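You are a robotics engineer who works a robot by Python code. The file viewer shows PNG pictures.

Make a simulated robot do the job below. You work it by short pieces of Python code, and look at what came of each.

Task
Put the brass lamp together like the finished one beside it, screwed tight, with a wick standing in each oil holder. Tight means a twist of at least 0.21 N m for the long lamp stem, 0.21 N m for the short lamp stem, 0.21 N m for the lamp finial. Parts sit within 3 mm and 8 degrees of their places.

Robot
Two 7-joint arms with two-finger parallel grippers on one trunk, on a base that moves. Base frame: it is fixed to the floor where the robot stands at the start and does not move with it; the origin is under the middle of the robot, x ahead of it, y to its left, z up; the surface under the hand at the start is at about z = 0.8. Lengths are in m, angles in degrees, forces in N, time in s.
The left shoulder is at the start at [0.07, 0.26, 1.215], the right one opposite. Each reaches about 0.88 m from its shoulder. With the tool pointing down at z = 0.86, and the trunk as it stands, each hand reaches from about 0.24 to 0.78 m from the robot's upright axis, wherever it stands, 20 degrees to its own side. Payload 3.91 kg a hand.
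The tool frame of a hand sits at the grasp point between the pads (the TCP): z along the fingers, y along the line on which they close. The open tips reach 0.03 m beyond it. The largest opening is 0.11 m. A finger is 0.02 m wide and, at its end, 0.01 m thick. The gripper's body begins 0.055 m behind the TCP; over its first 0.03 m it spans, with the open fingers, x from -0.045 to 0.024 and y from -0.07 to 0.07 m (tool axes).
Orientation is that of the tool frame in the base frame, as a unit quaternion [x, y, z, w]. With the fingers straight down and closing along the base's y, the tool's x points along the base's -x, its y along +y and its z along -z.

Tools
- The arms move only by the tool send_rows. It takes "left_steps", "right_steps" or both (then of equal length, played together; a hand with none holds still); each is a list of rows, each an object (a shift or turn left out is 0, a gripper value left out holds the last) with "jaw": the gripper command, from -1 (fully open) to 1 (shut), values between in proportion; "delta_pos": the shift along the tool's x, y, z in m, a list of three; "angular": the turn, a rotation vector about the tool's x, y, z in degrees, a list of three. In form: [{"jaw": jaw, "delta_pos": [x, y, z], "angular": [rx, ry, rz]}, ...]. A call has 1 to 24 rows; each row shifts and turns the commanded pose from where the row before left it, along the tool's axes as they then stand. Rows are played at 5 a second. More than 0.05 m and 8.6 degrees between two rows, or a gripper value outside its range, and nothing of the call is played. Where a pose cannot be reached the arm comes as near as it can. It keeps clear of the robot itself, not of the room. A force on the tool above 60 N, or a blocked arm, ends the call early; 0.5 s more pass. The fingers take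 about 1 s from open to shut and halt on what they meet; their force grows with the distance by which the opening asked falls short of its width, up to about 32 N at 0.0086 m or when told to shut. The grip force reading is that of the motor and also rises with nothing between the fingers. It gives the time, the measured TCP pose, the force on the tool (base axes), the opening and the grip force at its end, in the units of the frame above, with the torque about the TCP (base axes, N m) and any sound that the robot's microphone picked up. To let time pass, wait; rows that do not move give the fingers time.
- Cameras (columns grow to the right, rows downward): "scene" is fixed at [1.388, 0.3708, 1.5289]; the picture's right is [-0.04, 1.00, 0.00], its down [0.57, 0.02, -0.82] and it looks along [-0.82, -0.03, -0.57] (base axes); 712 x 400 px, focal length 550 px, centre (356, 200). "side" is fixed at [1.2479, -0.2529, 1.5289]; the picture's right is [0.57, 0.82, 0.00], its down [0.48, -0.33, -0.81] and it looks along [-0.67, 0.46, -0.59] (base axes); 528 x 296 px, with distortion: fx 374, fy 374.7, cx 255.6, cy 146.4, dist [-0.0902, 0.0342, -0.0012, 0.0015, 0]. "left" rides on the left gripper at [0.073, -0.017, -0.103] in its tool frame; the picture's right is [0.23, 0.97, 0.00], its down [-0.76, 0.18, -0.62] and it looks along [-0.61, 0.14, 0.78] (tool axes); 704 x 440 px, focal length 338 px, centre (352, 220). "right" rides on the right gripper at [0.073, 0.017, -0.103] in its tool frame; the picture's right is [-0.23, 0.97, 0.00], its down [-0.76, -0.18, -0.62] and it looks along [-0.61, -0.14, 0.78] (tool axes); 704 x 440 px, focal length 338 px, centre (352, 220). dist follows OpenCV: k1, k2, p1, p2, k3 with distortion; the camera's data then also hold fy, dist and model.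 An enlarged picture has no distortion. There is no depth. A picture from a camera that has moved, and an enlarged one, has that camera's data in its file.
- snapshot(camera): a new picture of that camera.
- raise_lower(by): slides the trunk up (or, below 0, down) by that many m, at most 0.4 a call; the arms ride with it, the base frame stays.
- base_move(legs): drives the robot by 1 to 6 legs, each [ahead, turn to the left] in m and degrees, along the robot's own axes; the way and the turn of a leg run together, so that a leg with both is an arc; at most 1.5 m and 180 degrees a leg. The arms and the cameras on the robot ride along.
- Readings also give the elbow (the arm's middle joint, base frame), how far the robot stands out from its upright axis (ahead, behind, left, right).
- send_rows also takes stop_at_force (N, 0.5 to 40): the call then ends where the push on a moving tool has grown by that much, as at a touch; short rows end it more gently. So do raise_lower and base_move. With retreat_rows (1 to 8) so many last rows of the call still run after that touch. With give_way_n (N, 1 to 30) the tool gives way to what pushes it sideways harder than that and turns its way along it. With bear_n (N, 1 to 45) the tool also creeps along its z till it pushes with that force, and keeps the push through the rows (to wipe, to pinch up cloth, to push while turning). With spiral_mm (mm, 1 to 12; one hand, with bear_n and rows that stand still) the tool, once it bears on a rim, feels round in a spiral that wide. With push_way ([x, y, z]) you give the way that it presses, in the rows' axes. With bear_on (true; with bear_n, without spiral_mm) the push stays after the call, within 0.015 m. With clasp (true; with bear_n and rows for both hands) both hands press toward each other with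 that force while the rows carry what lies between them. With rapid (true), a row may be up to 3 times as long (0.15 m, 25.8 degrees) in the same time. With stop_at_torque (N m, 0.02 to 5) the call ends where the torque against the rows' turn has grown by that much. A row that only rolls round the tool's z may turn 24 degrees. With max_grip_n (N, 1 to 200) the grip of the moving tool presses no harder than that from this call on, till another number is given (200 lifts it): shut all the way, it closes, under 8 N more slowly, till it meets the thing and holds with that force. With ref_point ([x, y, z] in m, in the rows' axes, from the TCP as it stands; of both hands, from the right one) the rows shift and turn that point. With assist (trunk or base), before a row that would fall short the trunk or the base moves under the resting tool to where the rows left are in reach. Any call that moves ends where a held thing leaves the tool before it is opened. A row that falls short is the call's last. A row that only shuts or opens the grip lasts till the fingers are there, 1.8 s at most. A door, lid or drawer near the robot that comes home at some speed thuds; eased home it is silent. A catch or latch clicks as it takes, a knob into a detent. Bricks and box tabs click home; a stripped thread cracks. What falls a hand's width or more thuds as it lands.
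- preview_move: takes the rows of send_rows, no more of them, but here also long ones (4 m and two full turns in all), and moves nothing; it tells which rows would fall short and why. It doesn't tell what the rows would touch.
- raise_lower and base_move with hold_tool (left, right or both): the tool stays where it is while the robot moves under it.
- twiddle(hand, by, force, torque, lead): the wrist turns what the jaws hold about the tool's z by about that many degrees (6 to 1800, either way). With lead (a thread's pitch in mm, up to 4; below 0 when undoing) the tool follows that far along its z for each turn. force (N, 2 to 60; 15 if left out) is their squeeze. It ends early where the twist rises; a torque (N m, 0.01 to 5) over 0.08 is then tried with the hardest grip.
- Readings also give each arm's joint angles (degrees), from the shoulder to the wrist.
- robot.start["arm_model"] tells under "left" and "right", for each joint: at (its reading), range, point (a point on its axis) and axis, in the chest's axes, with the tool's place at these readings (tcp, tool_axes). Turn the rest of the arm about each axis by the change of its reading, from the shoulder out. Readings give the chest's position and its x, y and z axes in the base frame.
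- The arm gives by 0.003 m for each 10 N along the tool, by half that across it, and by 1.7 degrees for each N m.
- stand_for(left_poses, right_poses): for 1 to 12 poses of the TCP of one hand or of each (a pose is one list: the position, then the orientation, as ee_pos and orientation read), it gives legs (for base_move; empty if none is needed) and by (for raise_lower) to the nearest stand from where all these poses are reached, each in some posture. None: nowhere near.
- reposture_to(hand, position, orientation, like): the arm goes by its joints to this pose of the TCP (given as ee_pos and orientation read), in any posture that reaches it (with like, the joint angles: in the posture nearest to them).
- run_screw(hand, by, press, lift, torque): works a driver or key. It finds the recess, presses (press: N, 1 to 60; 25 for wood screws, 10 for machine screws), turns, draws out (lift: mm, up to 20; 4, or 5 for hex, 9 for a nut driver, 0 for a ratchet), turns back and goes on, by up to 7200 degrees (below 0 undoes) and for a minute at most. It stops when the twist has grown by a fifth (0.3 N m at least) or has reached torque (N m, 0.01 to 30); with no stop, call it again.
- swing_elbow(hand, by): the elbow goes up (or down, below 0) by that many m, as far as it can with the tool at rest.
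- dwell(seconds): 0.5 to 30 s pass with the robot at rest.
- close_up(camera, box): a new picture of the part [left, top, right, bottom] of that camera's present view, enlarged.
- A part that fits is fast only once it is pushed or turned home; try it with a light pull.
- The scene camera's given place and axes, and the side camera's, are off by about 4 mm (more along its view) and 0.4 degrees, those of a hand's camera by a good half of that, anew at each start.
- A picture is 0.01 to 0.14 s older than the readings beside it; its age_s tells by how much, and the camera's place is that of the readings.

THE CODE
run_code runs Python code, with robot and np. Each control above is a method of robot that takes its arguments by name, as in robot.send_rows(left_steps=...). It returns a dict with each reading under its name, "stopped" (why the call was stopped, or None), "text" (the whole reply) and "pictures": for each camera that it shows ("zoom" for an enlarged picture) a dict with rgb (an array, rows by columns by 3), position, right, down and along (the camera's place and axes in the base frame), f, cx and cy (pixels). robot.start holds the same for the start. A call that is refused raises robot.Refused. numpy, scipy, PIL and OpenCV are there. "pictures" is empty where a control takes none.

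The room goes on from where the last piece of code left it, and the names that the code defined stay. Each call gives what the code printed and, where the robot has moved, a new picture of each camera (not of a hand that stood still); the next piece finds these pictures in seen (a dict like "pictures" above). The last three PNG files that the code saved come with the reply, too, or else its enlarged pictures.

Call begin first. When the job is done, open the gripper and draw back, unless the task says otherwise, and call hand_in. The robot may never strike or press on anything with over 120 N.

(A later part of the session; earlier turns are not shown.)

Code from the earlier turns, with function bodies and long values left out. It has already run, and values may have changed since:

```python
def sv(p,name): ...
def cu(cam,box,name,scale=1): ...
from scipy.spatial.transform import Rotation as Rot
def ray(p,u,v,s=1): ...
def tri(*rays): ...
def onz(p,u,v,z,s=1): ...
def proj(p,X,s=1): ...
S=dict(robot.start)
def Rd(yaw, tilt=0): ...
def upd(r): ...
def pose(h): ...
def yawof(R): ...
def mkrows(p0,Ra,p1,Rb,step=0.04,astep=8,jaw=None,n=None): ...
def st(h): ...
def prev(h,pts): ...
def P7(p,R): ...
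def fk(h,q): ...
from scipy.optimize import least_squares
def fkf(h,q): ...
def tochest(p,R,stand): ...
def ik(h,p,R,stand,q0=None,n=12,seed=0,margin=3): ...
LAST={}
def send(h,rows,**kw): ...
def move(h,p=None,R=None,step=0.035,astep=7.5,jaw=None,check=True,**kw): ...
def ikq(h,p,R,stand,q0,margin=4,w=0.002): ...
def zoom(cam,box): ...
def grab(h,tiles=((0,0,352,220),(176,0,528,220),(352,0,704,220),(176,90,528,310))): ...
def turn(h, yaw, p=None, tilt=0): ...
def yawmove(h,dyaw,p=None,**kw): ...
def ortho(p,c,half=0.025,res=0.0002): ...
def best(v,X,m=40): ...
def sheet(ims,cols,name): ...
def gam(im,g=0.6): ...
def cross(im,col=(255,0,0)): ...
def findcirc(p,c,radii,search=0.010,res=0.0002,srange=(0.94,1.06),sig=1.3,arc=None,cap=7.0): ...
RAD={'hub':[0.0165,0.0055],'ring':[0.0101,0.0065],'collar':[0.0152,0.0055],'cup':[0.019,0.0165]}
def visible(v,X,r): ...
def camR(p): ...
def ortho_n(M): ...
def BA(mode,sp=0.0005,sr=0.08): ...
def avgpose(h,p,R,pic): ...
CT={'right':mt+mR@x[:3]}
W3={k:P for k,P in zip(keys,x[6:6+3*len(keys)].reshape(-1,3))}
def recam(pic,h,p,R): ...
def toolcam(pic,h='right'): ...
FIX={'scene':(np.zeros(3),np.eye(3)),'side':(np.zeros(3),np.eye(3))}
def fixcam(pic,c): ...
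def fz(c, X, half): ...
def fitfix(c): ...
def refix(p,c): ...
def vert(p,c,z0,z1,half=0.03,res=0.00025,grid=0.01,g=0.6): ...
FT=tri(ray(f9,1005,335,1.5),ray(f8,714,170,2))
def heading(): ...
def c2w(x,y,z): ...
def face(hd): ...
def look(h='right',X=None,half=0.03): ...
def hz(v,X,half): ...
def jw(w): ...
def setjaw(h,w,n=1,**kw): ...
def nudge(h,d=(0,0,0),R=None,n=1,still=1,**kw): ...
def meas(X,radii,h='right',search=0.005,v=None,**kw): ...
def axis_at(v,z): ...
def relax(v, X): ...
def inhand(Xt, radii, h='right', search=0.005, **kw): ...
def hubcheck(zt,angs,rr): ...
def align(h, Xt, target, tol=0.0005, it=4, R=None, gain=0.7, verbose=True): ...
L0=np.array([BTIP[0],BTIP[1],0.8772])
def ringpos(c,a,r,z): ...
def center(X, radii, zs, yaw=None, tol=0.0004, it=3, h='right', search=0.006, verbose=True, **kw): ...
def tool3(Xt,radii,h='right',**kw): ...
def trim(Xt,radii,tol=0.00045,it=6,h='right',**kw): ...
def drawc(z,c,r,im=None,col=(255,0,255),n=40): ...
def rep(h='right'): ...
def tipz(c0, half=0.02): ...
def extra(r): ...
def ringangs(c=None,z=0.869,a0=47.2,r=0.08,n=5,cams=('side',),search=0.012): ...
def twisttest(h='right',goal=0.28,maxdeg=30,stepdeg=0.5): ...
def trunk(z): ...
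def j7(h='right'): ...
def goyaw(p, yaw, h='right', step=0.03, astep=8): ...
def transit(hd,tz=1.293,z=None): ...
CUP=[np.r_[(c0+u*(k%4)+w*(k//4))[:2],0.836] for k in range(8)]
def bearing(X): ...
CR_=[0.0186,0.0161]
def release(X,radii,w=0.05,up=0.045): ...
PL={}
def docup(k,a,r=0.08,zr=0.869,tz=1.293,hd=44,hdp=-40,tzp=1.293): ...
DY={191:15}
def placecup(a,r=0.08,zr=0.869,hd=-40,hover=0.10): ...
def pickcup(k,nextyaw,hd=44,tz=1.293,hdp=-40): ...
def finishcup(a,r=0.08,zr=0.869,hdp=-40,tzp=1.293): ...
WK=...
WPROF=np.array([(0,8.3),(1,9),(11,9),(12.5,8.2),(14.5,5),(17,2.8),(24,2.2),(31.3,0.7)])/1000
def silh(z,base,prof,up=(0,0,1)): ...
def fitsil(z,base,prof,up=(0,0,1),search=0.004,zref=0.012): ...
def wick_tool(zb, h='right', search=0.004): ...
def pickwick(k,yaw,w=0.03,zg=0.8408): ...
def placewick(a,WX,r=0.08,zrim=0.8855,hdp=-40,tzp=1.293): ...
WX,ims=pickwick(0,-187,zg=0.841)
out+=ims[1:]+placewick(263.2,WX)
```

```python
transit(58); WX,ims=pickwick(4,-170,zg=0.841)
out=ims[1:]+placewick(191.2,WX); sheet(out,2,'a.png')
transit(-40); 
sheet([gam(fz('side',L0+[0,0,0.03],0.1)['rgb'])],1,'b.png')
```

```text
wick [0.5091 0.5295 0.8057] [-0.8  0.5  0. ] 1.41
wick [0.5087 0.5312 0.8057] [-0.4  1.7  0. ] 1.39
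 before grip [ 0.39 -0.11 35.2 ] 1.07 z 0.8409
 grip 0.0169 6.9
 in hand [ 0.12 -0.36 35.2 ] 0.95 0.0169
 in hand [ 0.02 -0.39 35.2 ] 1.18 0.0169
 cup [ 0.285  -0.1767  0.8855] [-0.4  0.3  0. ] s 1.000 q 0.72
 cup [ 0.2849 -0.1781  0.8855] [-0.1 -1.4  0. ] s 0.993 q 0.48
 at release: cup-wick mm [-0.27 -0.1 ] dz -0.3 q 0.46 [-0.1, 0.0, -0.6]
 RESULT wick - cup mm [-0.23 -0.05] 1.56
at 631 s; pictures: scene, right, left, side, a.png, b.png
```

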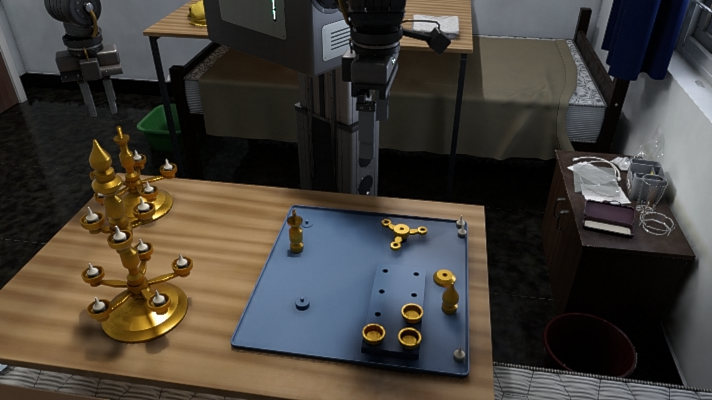

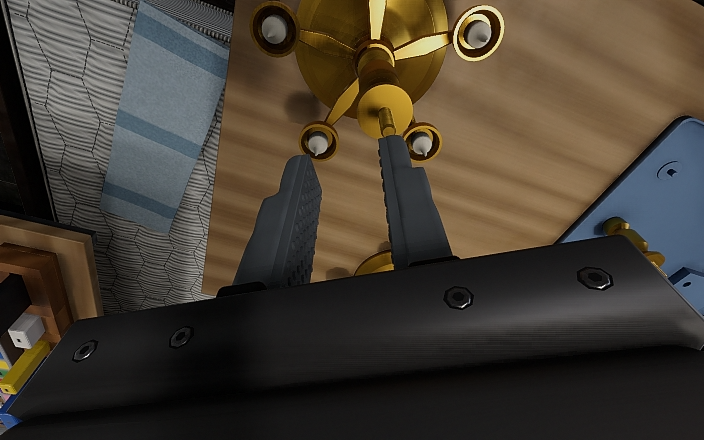

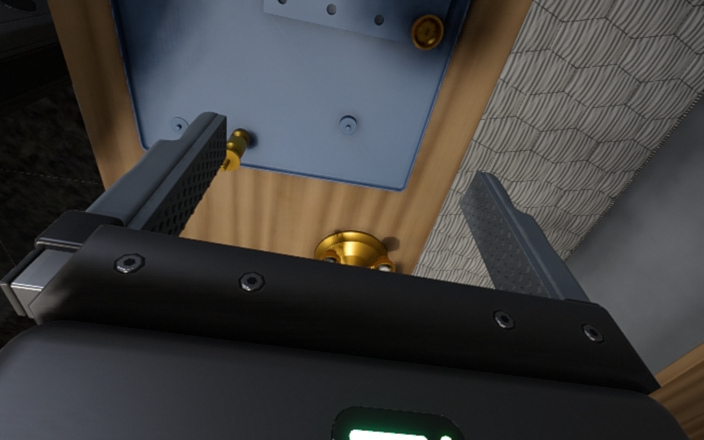

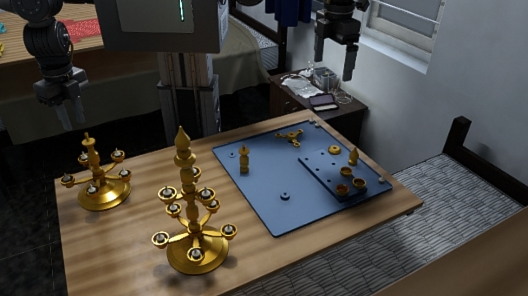

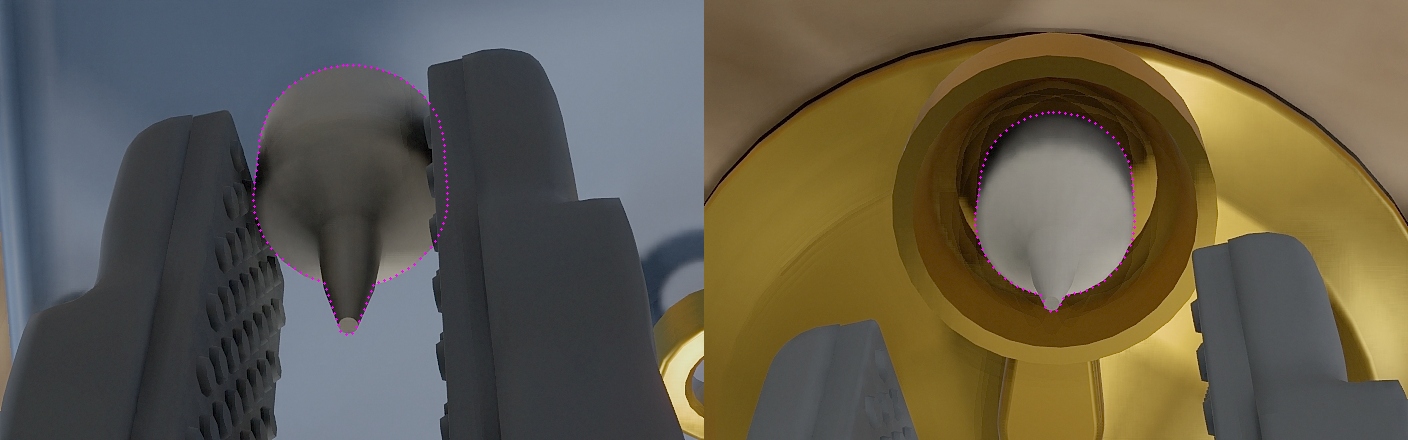

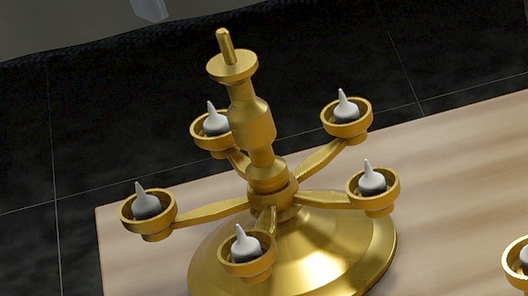

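```python
def measure_top(X,radii,zt,yaws):
    rays=[];P=[]
    for y in yaws:
        goyaw((X[0],X[1],zt),y); v,Y,s,q,o=meas(X,radii); c=v['full']['position']; Z=c+(Y-c)/s; print('  ',y,Y,Z,round(q,2)); P.append(Z); d=Y-c; rays.append((c,d/np.linalg.norm(d)))
    print(tri(*rays),np.mean(P,0)); return (tri(*rays)[0]+np.mean(P,0))/2
setjaw('right',0.05)
L1=measure_top(np.array([L0[0],L0[1],0.9825]),[0.016],1.06,[-330,-210,-90]); print(L1)
ZT=1.09
transit(50); H3=W3['hub3']; setjaw('right',0.046)
goyaw((H3[0],H3[1],0.95),-137.4); move('right',(H3[0],H3[1],0.89),Rd(-137.4)); st('right')
v,Xw,e,o=center(H3,[0.016,0.0053],[0.872,0.8535],it=1)
Xc,o2=trim(np.array([0,-0.0003,0.020]),[0.016,0.0053],search=0.003,tol=0.0005,it=4); st('right')
sheet([o,o2],2,'a.png'); sheet([gam(fz('side',H3,0.04)['rgb']),gam(fz('scene',H3,0.04)['rgb'])],2,'b.png')
```

```text
-330 [ 0.3632 -0.1621  0.9825] [ 0.3636 -0.1619  0.9814] 1.08
   -210 [ 0.3632 -0.1619  0.9825] [ 0.3632 -0.1618  0.9825] 1.38
   -90 [ 0.3632 -0.162   0.9825] [ 0.3632 -0.1622  0.982 ] 0.86
(array([ 0.3632, -0.162 ,  0.9825]), [0.0001, 0.0001, 0.0]) [ 0.3633 -0.162   0.982 ]
[ 0.3633 -0.162   0.9822]
right t 651.0 p [0.4695 0.4385 0.8897] yaw -137.5 z [ 0.001  0.003 -1.   ] F [0.0, -1.0, -0.5] T [0.01, -0.01, 0.03] open 0.0458 g 0.0 J [87.5, 11.1, -119.0, 113.1, -63.4, -13.6, 16.5] stop None
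  z 0.8901 X [0.4691 0.4391 0.8331] s 0.999 q 1.03 err mm [-0.32  0.14] tilt [0.08 0.17]
  z 0.8729 X [0.469  0.4391 0.8331] s 1.003 q 1.11 err mm [-0.45  0.06] tilt [0.19 0.18]
  z 0.8527 X [0.4679 0.4392 0.8331] s 0.995 q 1.14 err mm [-0.09 -0.02] tilt [0.19 0.21]
  trim 0 [-0.36 -0.16 20.04] 1.12
right t 652.9 p [0.4687 0.4393 0.8522] yaw -137.5 z [ 0.003  0.003 -1.   ] F [1.5, -0.3, 1.4] T [0.0, -0.01, -0.03] open 0.0458 g 0.1 J [83.0, 10.6, -120.8, 108.4, -61.2, -16.6, 12.5] stop None
at 653 s; pictures: scene, right, left, side, a.png, b.png
```

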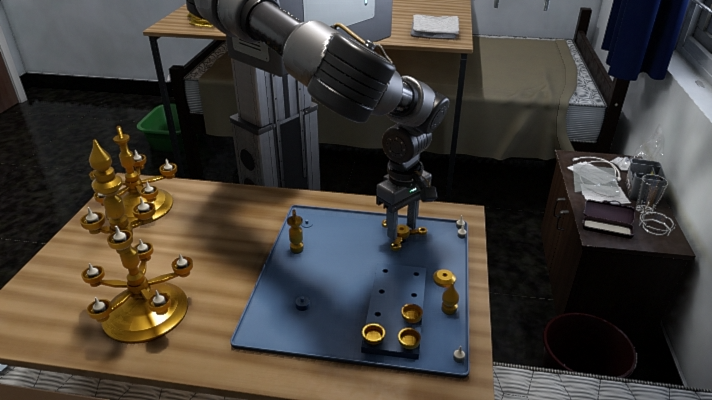

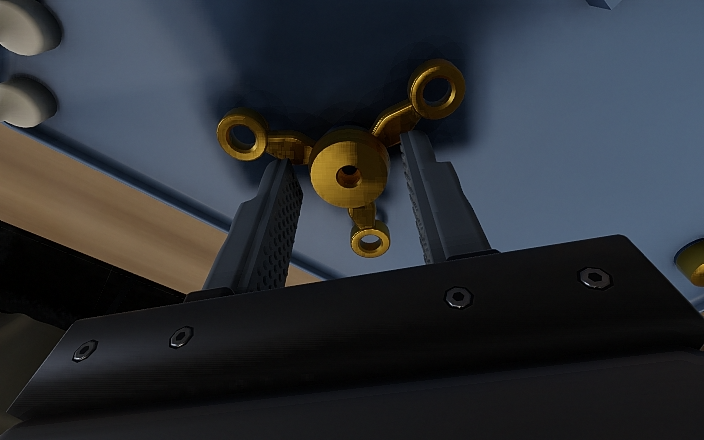

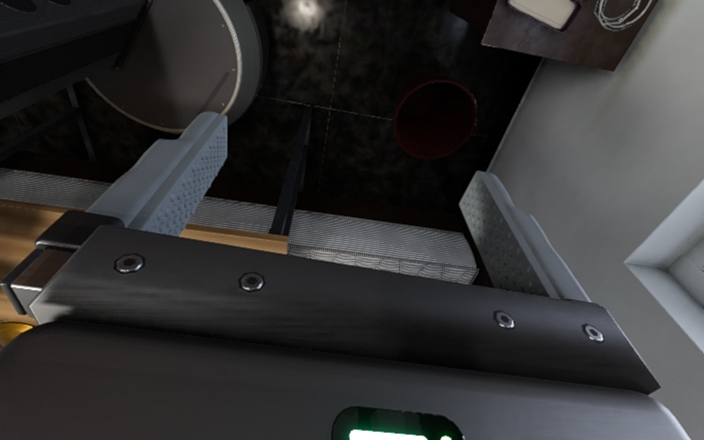

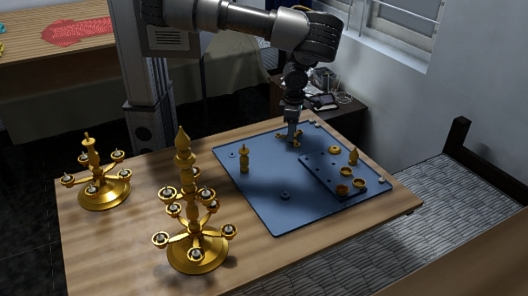

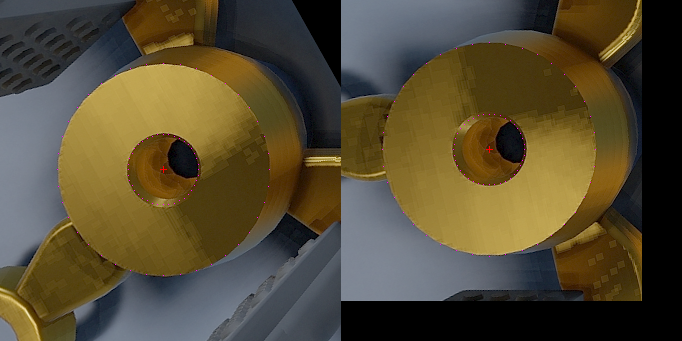

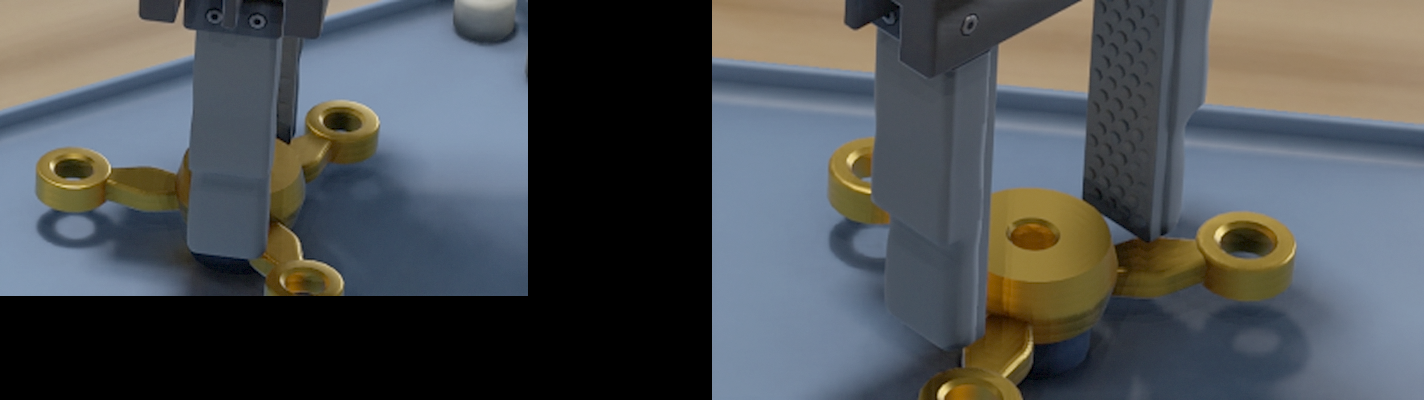

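```python
send('right',[{'delta_pos':[0,0,-0.0007]},{},{},{}]); print(LAST['r']['right_mean force'])
send('right',[{'jaw':1}],max_grip_n=20); send('right',[{},{}]); st('right')
nudge('right',(0,0,0.025),n=6,still=0); nudge('right',(0,0,0.03),n=2,still=3); st('right')
Xc,q,o=tool3(np.array([0,-0.0003,0.020]),[0.016,0.0053],search=0.003); print(Xc*1000,q)
HX,ims=hubcheck(Xc[2],[60,-60],0.046)
transit(-38,tz=1.34,z=1.11)
goyaw((L1[0],L1[1],1.11),-217.4,step=0.02); move('right',(L1[0],L1[1],1.085),Rd(-217.4)); st('right')
HX,ims2=hubcheck(Xc[2],[60,-60],0.046)
T1=L1+[0,0,0.026]; HB=HX+[0,0,0.016]
v,e=align('right',HB,T1+[0,0,0.005],tol=0.0007,it=3,gain=0.5)
sheet([vert(fz(c,T1,0.06),L1,0.97,1.05,0.03,0.00012,0.005) for c in FIX],2,'a.png'); sheet(ims+ims2,6,'b.png')
```

```text
[-0.03, -0.12, -0.22]
right t 655.3 p [0.4693 0.4388 0.8538] yaw -137.5 z [ 0.003  0.003 -1.   ] F [0.5, 0.1, -0.1] T [-0.04, -0.02, 0.02] open 0.0345 g 18.0 J [83.1, 10.7, -120.7, 108.6, -61.4, -16.5, 12.6] stop None
right t 658.1 p [0.4694 0.439  0.9092] yaw -137.5 z [ 0.001  0.003 -1.   ] F [0.2, 0.1, -2.6] T [0.01, 0.03, -0.02] open 0.0334 g 18.4 J [90.2, 11.3, -118.0, 115.7, -64.5, -11.8, 18.7] stop None
[ 0.7685 -0.4398 22.1543] 1.2860250360572922
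hub in tool [ 0.7193 -0.4217 22.1543] 0.999 1.3
 ring [18.8 42.1 30.2] r 46.2 ang 66.9 0.982 1.15
 ring [ 27.6 -37.2  30.2] r 45.5 ang -53.9 0.956 1.18
right t 668.9 p [ 0.3623 -0.161   1.085 ] yaw 142.9 z [ 0.003 -0.005 -1.   ] F [-0.9, 0.8, -1.2] T [0.01, 0.02, 0.01] open 0.0334 g 18.1 J [105.6, 18.5, -109.6, 125.5, -69.8, 3.7, 12.7] stop None
hub in tool [ 0.5964 -0.2407 22.1543] 0.991 0.84
 ring [19.2 41.8 30.2] r 46.0 ang 66.2 1.026 1.36
 ring [ 27.7 -37.3  30.2] r 45.9 ang -53.8 0.964 1.45
  align err mm [  0.12  -0.02 -33.8 ] tilt [ 0.1  -0.24]
  align err mm [ 0.31 -0.09  1.7 ] tilt [ 0.13 -0.17]
  align err mm [-0.16  0.64  0.63] tilt [ 0.08 -0.24]
at 670 s; pictures: scene, right, left, side, a.png, b.png
```

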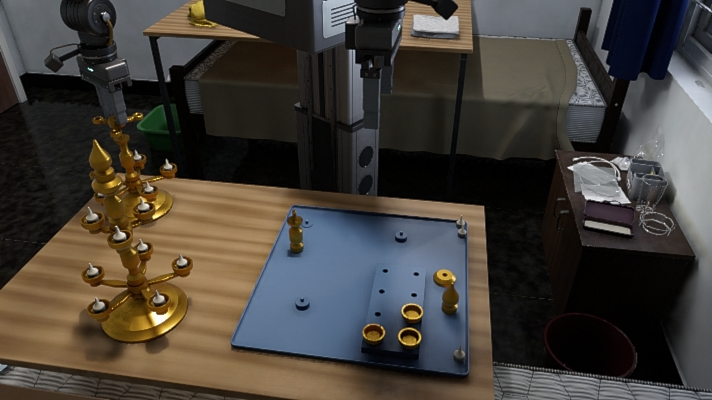

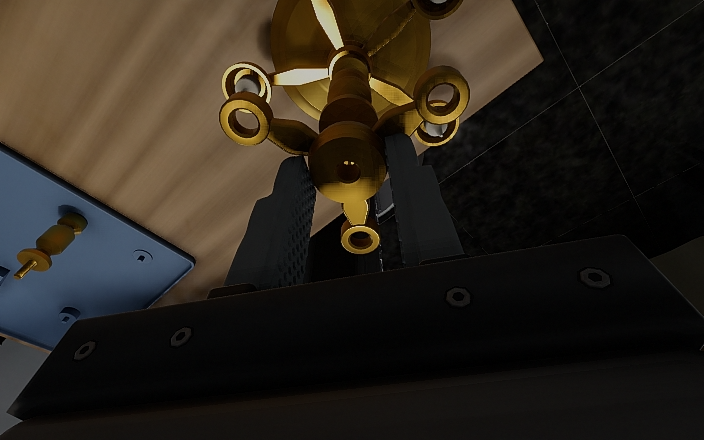

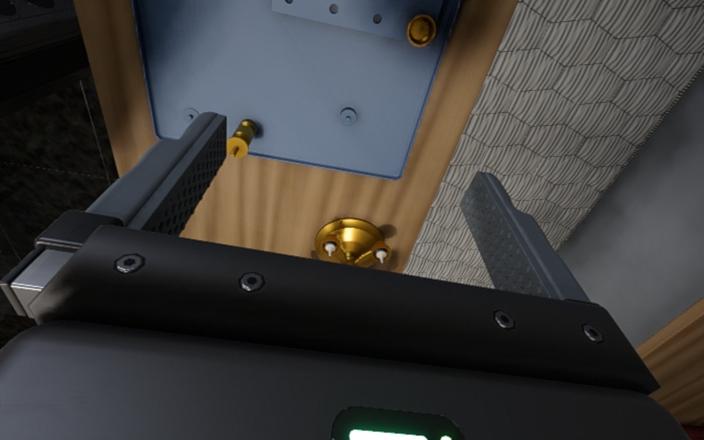

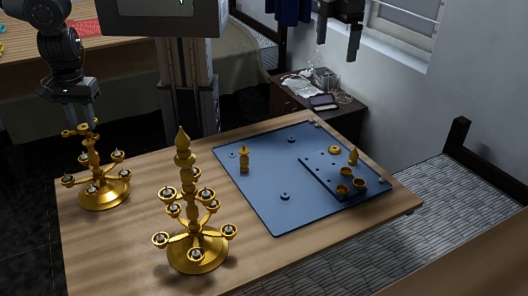

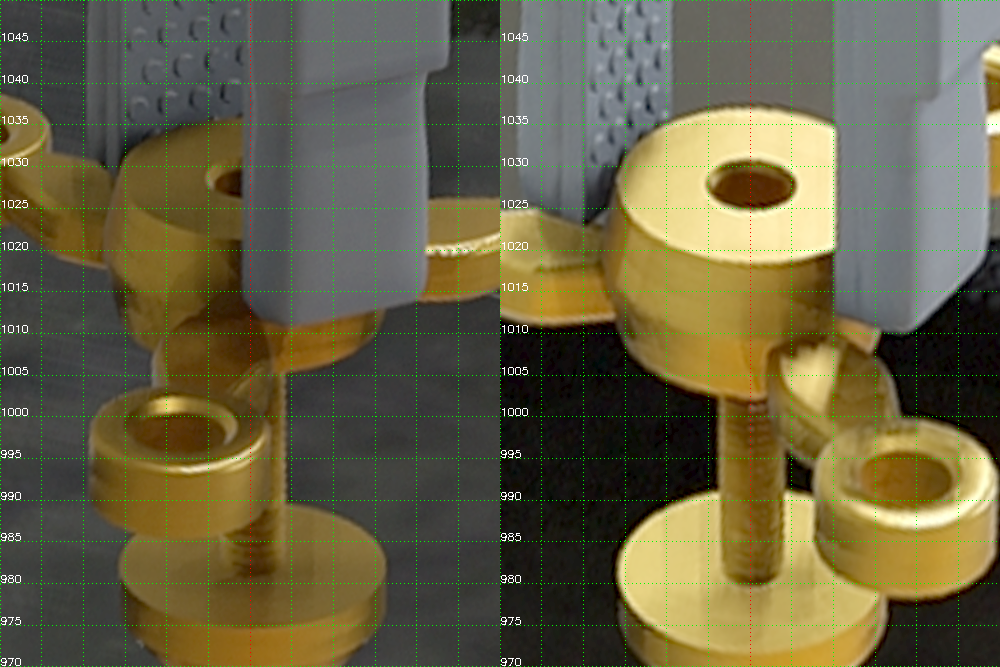

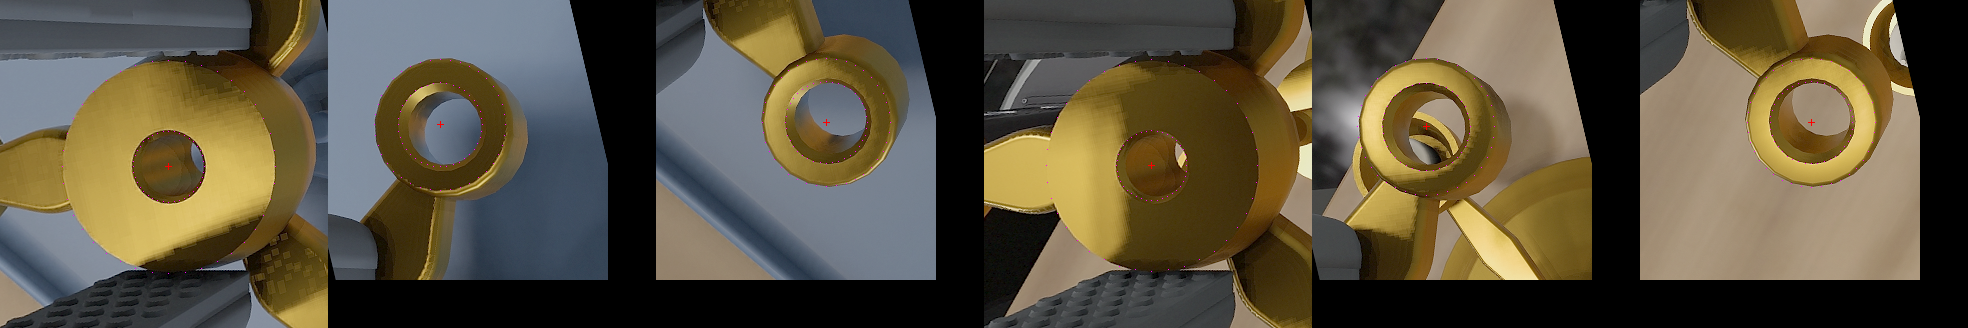

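```python
def hubpose(HX,a0,rr=0.046,n=3):
    pts=[np.zeros(3)]+[np.array([rr*np.cos(np.radians(360/n*k)),rr*np.sin(np.radians(360/n*k)),0.008]) for k in range(n)]
    x=np.r_[HX,0,0,np.radians(a0)]
    for it in range(2):
        R=Rot.from_rotvec([x[3],x[4],0])*Rot.from_euler('z',x[5]); rays=[];ims=[]
        for i,P in enumerate(pts):
            X,s,q,o=inhand(x[:3]+R.apply(P),[0.016,0.0053] if i==0 else RAD['ring'],search=0.004); d=X-CT['right']; rays.append(d/np.linalg.norm(d)); ims.append(o)
        def f(x):
            R=Rot.from_rotvec([x[3],x[4],0])*Rot.from_euler('z',x[5]); return np.concatenate([np.cross(x[:3]+R.apply(P)-CT['right'],d) for P,d in zip(pts,rays)])*1000
        r=least_squares(f,x,x_scale=0.001); x=r.x
    print('hub',(x[:3]*1000).round(2),'tilt deg',np.degrees(x[3:5]).round(2),'ang',np.degrees(x[5]).round(1),'res',np.abs(r.fun).max().round(2)); return x,ims
x,ims=hubpose(HX,66.2); sheet(ims,4,'a.png')
```

```text
hub [ 0.47 -0.28 22.38] tilt deg [-0.72  0.26] ang 65.9 res 0.03
at 670 s; pictures: a.png
```

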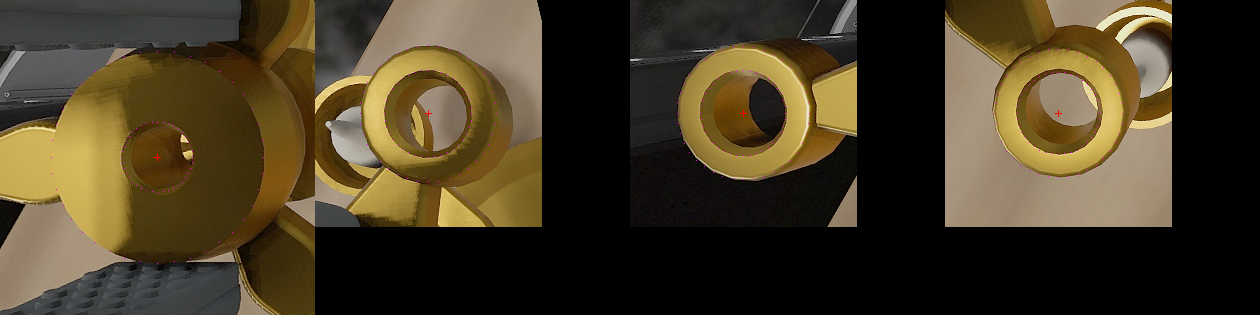

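```python
nudge('right',(0,0,0),R=Rot.from_euler('z',5.8,degrees=True),n=2); st('right')
HB=x[:3]+[0,0.0002,0.016]
v,e=align('right',HB,T1+[0,0,0.004],tol=0.0007,it=3,gain=0.5)
r=nudge('right',(0,0,-0.034),n=17,still=0,stop_at_force=4); send('right',[{},{},{}]); v=rep(); hb=v['p']+v['R'].apply(HB); print('hub bottom',hb,'above flange mm',(hb[2]-L1[2])*1000)
sheet([vert(fz(c,T1,0.06),L1,0.96,1.03,0.03,0.00012,0.005) for c in FIX],2,'a.png')
```

```text
right t 671.2 p [ 0.363  -0.1614  1.0513] yaw 148.5 z [ 0.001 -0.002 -1.   ] F [-0.3, -0.1, -1.8] T [-0.01, 0.03, 0.0] open 0.0334 g 18.2 J [101.4, 17.9, -111.6, 123.8, -69.2, -0.8, 5.5] stop None
  align err mm [-0.26 -0.27 -1.15] tilt [ 0.03 -0.08]
  align err mm [ 0.54  0.86 -1.07] tilt [ 0.04 -0.09]
  align err mm [-0.65 -0.44  1.2 ] tilt [ 0.06 -0.15]
  align err mm [-0.83 -0.13  0.95] tilt [ 0.07 -0.14]
STOPPED: stopped in row 17 (right hand): the force on the tool changed by as much as was asked; the commanded pose now lies on the row's line, as far along as the tool got
z 1.0209 yaw 148.6 xy [ 0.3626 -0.1622] meanF [0.1, -0.2, -2.27] T [-0.01, 0.01, 0.03] open 0.0334 J7 3.6 []
hub bottom [ 0.3631 -0.1625  0.9825] above flange mm 0.31708661652773973
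at 677 s; pictures: scene, right, side, a.png
```

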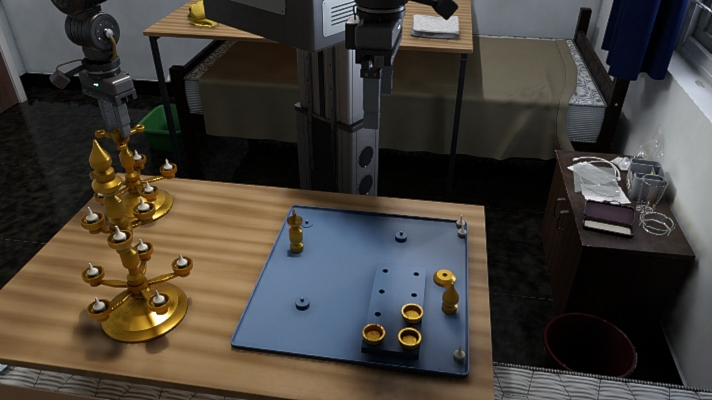

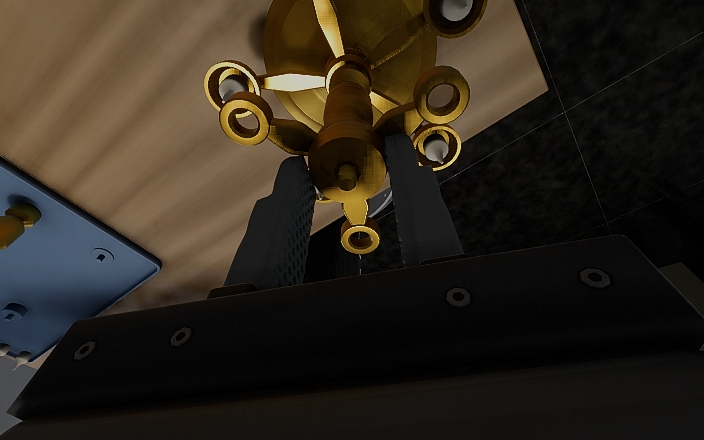

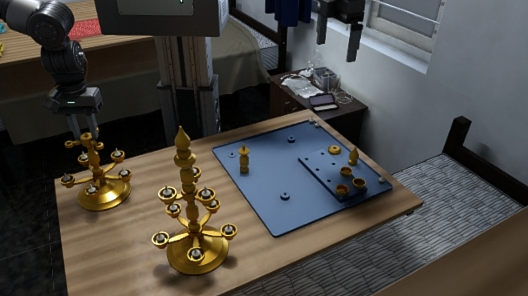

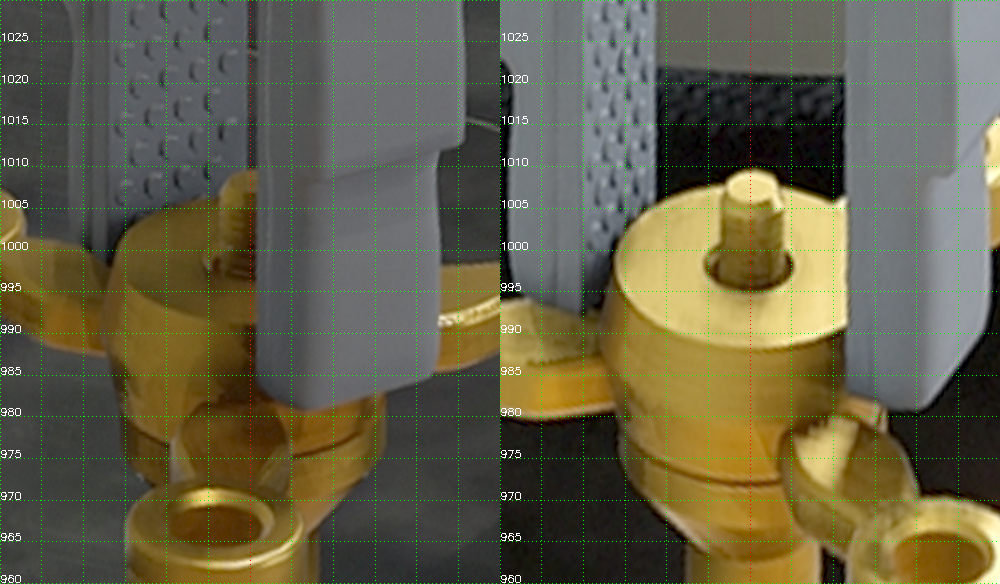

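```python
setjaw('right',0.045); nudge('right',(0,0,0.02),n=3,still=0); nudge('right',(0,0,0.045),n=3)
def upperangs(a0=22.8):
    out=[];ims=[]; v,C,s,q,o=meas(np.r_[L1[:2],0.9983],[0.016]); print('hub',C,s,q); ims.append(o)
    for k in range(3):
        X=ringpos(C,a0+120*k,0.046,0.9903); _,Y,s,q,o=meas(X,RAD['ring'],v=v,search=0.006); d=Y-C; ims.append(o)
        print(' ring',Y,np.hypot(*d[:2]).round(4),(np.degrees(np.arctan2(d[1],d[0]))%360).round(1),round(s,3),round(q,2))
    return C,ims
C3,ims=upperangs(); sheet(ims,4,'a.png')
q0=np.array([90,20,-115,80,-60,0,0.]); cx,cy=S['chest position'][:2]
for X,zs in [(CUP[6],(0.852,0.96)),(CUP[3],(0.852,0.96)),(CUP[7],(0.852,0.96)),(WK[7],(0.841,0.93)),(W3['collar'],(0.838,0.96)),(FT[0],(0.85,0.96))]:
    for tz in (1.29,1.22,1.16):
        s=''
        for z in zs:
            q,e=ikq('right',(X[0],X[1],z),Rd(-110),(cx,cy,45,tz),q0); s+=' %s e=%.2f'%(q.round(0),e)
        print(X[:2].round(2),tz,s)
```

```text
hub [ 0.363  -0.1626  0.9983] 0.9974739845145456 1.2291304622911132
 ring [ 0.4055 -0.1446  0.9903] 0.0461 22.9 0.996 1.75
 ring [ 0.3263 -0.1348  0.9903] 0.046 142.8 0.997 1.71
 ring [ 0.3573 -0.2086  0.9903] 0.0463 262.9 1.003 0.72
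[0.71 0.45] 1.29  [  84.   21. -119.   72.  -59.    4.  -61.] e=0.00 [ 101.   22. -127.   84.  -58.   13.  -52.] e=0.00
[0.71 0.45] 1.22  [  94.   22. -122.   80.  -60.    8.  -55.] e=0.00 [ 108.   23. -125.   88.  -63.   18.  -51.] e=0.00
[0.71 0.45] 1.16  [ 105.   21. -131.   87.  -55.   16.  -49.] e=0.00 [ 114.   23. -122.   88.  -69.   22.  -52.] e=0.00
[0.76 0.38] 1.29  [  84.   31. -120.   75.  -57.    3.  -68.] e=0.00 [  99.   34. -122.   86.  -64.    9.  -62.] e=0.00
[0.76 0.38] 1.22  [  93.   33. -120.   83.  -62.    6.  -64.] e=0.00 [ 108.   34. -124.   90.  -66.   15.  -60.] e=0.00
[0.76 0.38] 1.16  [ 102.   34. -122.   88.  -65.   11.  -61.] e=0.00 [ 115.   33. -124.   90.  -71.   20.  -61.] e=0.00
[0.77 0.44] 1.29  [  84.   20. -123.   60.  -57.   12.  -70.] e=0.00 [  97.   24. -123.   72.  -63.   15.  -65.] e=0.00
[0.77 0.44] 1.22  [  92.   23. -122.   68.  -62.   13.  -67.] e=0.00 [ 106.   24. -124.   76.  -66.   20.  -64.] e=0.00
[0.77 0.44] 1.16  [ 100.   24. -124.   73.  -64.   17.  -64.] e=0.00 [ 111.   24. -121.   75.  -73.   24.  -66.] e=0.00
[0.78 0.52] 1.29  [  77.   -1. -143.   19.  -50.   41.  -72.] e=0.59 [  88.    3. -133.   33.  -62.   34.  -76.] e=0.00
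[0.78 0.52] 1.22  [  86.    2. -136.   30.  -59.   36.  -75.] e=0.00 [  96.    6. -129.   39.  -68.   33.  -77.] e=0.00
[0.78 0.52] 1.16  [  93.    5. -131.   39.  -64.   33.  -75.] e=0.00 [ 102.    6. -129.   40.  -73.   36.  -79.] e=0.00
[0.59 0.52] 1.29  [  82.    7. -118.   72.  -60.    1.  -48.] e=0.00 [  94.   10. -113.   85.  -69.    6.  -40.] e=0.00
[0.59 0.52] 1.22  [  90.    9. -116.   80.  -64.    4.  -42.] e=0.00 [ 104.   11. -113.   89.  -69.   14.  -37.] e=0.00
[0.59 0.52] 1.16  [  96.   10. -114.   85.  -68.    8.  -39.] e=0.00 [ 106.   12. -105.   88.  -79.   16.  -39.] e=0.00
[0.67 0.52] 1.29  [  85.    8. -125.   61.  -56.   12.  -57.] e=0.00 [  99.   10. -126.   74.  -59.   17.  -49.] e=0.00
[0.67 0.52] 1.22  [  97.    8. -133.   72.  -51.   18.  -47.] e=0.00 [ 102.   13. -115.   75.  -71.   17.  -53.] e=0.00
[0.67 0.52] 1.16  [ 100.   11. -123.   75.  -62.   18.  -50.] e=0.00 [ 106.   14. -110.   74.  -79.   20.  -55.] e=0.00
at 680 s; pictures: scene, right, side, a.png
```

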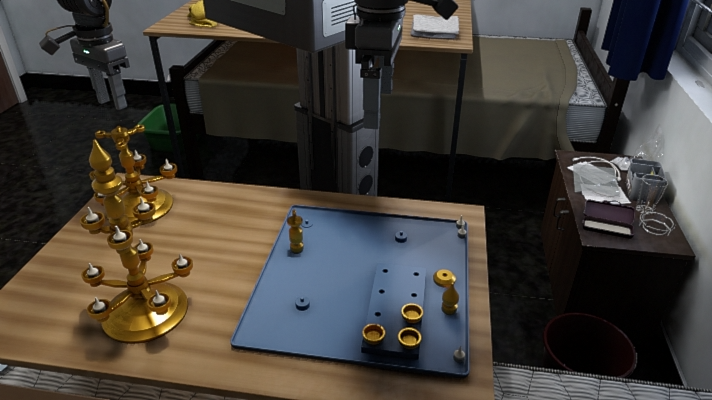

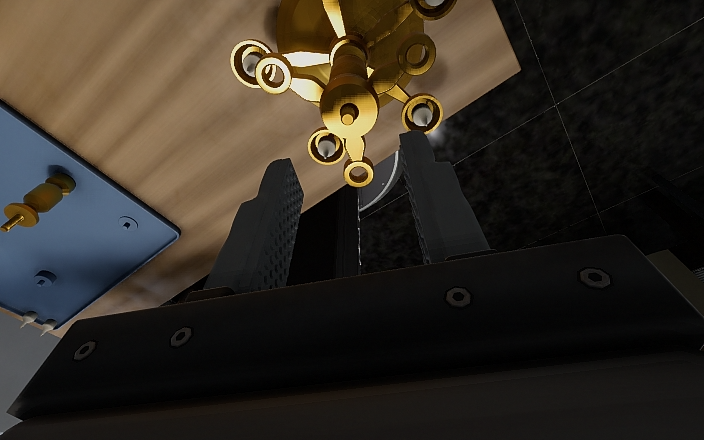

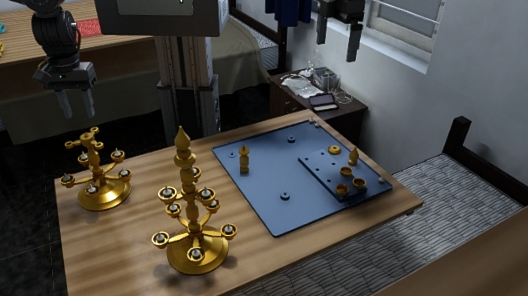

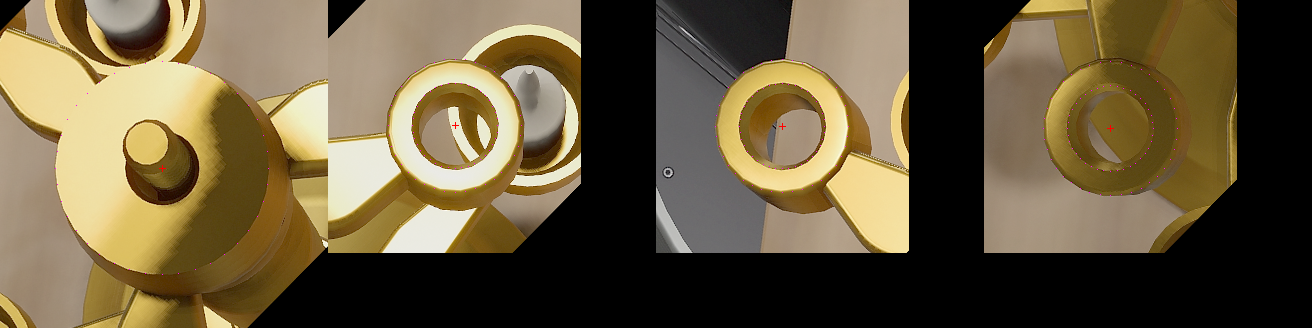

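```python
L0LOW=L0.copy(); L0=np.r_[(C3[:2]+L1[:2])/2,0.9983]; ZT=1.11; DY[143]=-25
def placecup(a,r=0.08,zr=0.869,hd=-40,hover=0.10):
    X=ringpos(L0,a,r,zr); yaw=a-180+DY.get(round(a),0)
    Xc,q,o=tool3(np.array([0,-0.0003,0.0165]),CR_,search=0.004); print('cup in hand',(Xc*1000).round(2),round(q,2))
    assert q>0.5 and np.linalg.norm(Xc-[0,0,0.0165])<0.004
    p,R=pose('right'); goyaw((X[0],X[1],p[2]),yaw); move('right',(X[0],X[1],zr+hover),Rd(yaw),step=0.02)
    v,Y,s,q,o=meas(X,RAD['ring'],search=0.005); print('ring',Y,'off mm',((Y-X)*1000).round(1),'s %.3f q %.2f'%(s,q)); ims=[o]
    assert q>0.6 and np.linalg.norm(Y-X)<0.004
    Y=(Y+X)/2 if np.linalg.norm(Y-X)<0.0015 else Y
    PEG=Xc+[0,0,0.028]
    v,e=align('right',PEG,Y+[0,0,0.004],tol=0.0006,it=4,gain=0.5,verbose=False); print('peg err mm',(e*1000).round(2))
    r_=nudge('right',(0,0,-0.0155+e[2]),n=10,still=1,stop_at_force=2.5)
    send('right',[{},{},{}]); v=look(); rim=v['p']+v['R'].apply(Xc); print('rim',rim,'above ring %.1f mm'%((rim[2]-zr)*1000),'F',LAST['r'].get('right_mean force'))
    return rim,ims
pickcup(6,22.9-180,hd=44,tz=1.27)
out=finishcup(22.9,r=0.046,zr=0.9903,tzp=1.36)
sheet(out+[gam(fz('side',L0,0.05)['rgb'])],3,'a.png')
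```

```text
trim 0 [-0.14 -0.36 16.41] 0.99
grip 0.034 9.8
cup in hand [-0.06 -0.31 16.86] 1.31
ring [ 0.406  -0.1437  0.9903] off mm [0.5 0.7 0. ] s 1.000 q 1.00
peg err mm [ 0.45  0.06 -0.34]
rim [ 0.4058 -0.1446  1.0087] above ring 18.4 mm F [-0.33, -0.2, -0.18]
Traceback (most recent call last):
  File "code63", line 17, in <module>
    out=finishcup(22.9,r=0.046,zr=0.9903,tzp=1.36)
  File "code47", line 13, in finishcup
    assert abs(rim[2]-zr-0.0163)<0.002, 'not seated'
           ^^^^^^^^^^^^^^^^^^^^^^^^^^^
AssertionError: not seated
at 716 s; pictures: scene, right, left, side, 1285_zoom.png, 1297_zoom.png, 1303_zoom.png
```

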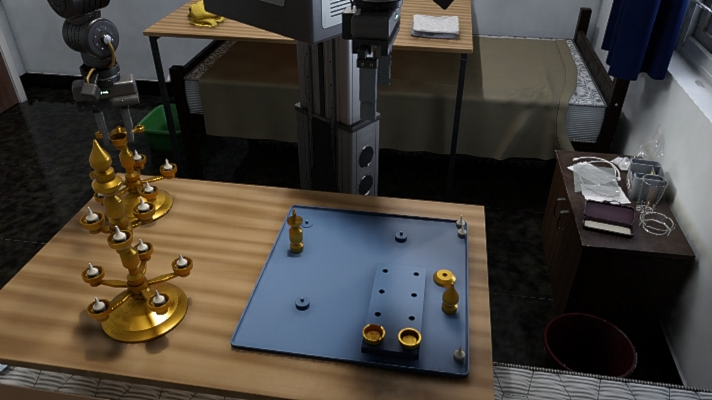

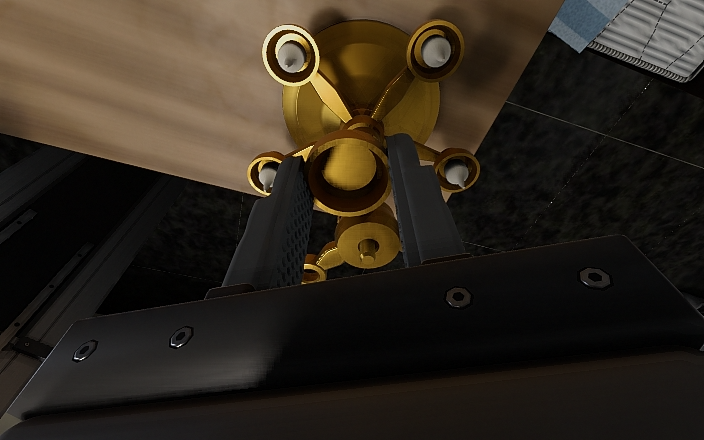

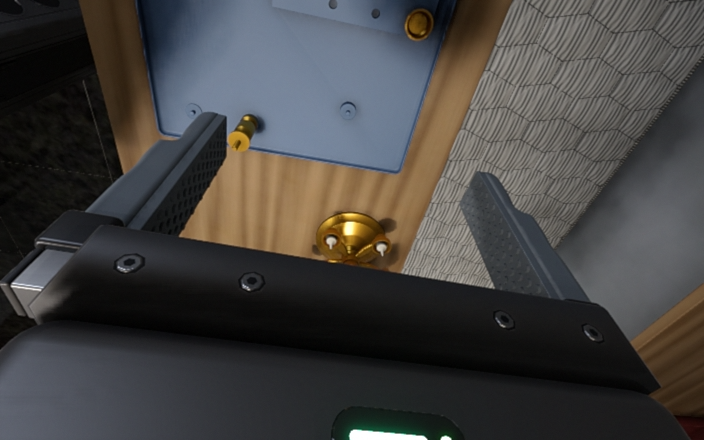

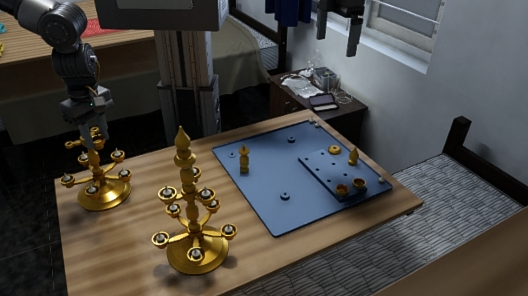

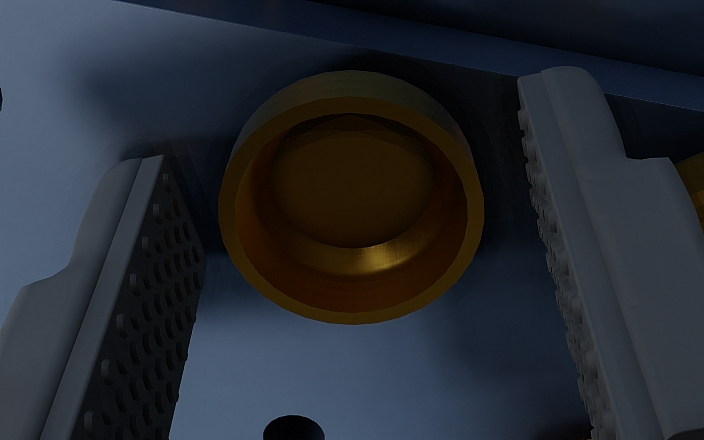

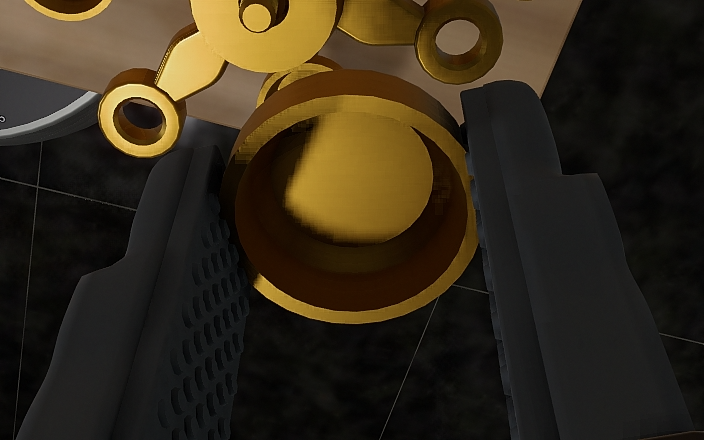

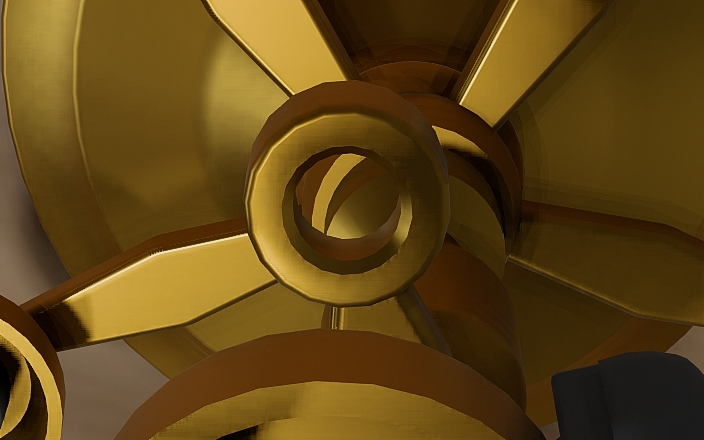

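```python
def seat_release(a,rim,r=0.046,zr=0.9903):
    d=rim[2]-zr-0.0164; assert -0.002<d<0.004
    if d>0.0005: nudge('right',(0,0,-d),n=2,stop_at_force=2.5)
    send('right',[{},{},{}]); print(' F',LAST['r'].get('right_mean force'))
    Y,o=release(ringpos(L0,a,r,zr+0.0165),CR_); PL[(round(a),r)]=Y; st('right'); return [o]
out=seat_release(22.9,np.array([0.4058,-0.1446,1.0087]))
pickcup(3,262.9-180,hd=42,tz=1.27); transit(-40,tz=1.36); rim,ims=placecup(262.9,0.046,0.9903)
out+=ims+seat_release(262.9,rim)
sheet(out+[gam(fz('side',L0,0.05)['rgb'])],2,'a.png')
```

```text
F [-0.68, -0.14, 1.43]
placed [ 0.405  -0.1443  1.0068] off mm [-0.5  0.1  0. ] s 0.998 q 1.54
right t 720.5 p [ 0.4054 -0.145   1.0681] yaw -157.0 z [ 0.  0. -1.] F [-0.2, -0.3, 0.2] T [0.01, -0.01, 0.0] open 0.0501 g 0.0 J [102.9, 10.8, -114.3, 115.0, -65.0, 2.5, -50.9] stop None
  trim 2 [-0.05 -0.42 15.29] 1.01
grip 0.0362 9.3
cup in hand [-0.14 -0.29 15.85] 1.09
ring [ 0.3571 -0.2084  0.9903] off mm [-0.4 -0.4  0. ] s 1.009 q 1.63
peg err mm [-0.03 -0.04 -0.  ]
rim [ 0.3577 -0.2076  1.0062] above ring 15.9 mm F [-0.27, 0.01, 0.57]
 F [-0.16, 0.15, 0.21]
placed [ 0.3579 -0.2068  1.0068] off mm [0.4 1.1 0. ] s 1.005 q 1.59
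right t 763.5 p [ 0.3574 -0.2076  1.0692] yaw 82.7 z [-0.002  0.006 -1.   ] F [1.0, 0.5, -0.1] T [0.04, 0.01, -0.01] open 0.0502 g 0.1 J [102.7, 22.4, -115.8, 119.5, -66.1, 0.5, 61.2] stop None
at 763 s; pictures: scene, right, left, side, a.png
```

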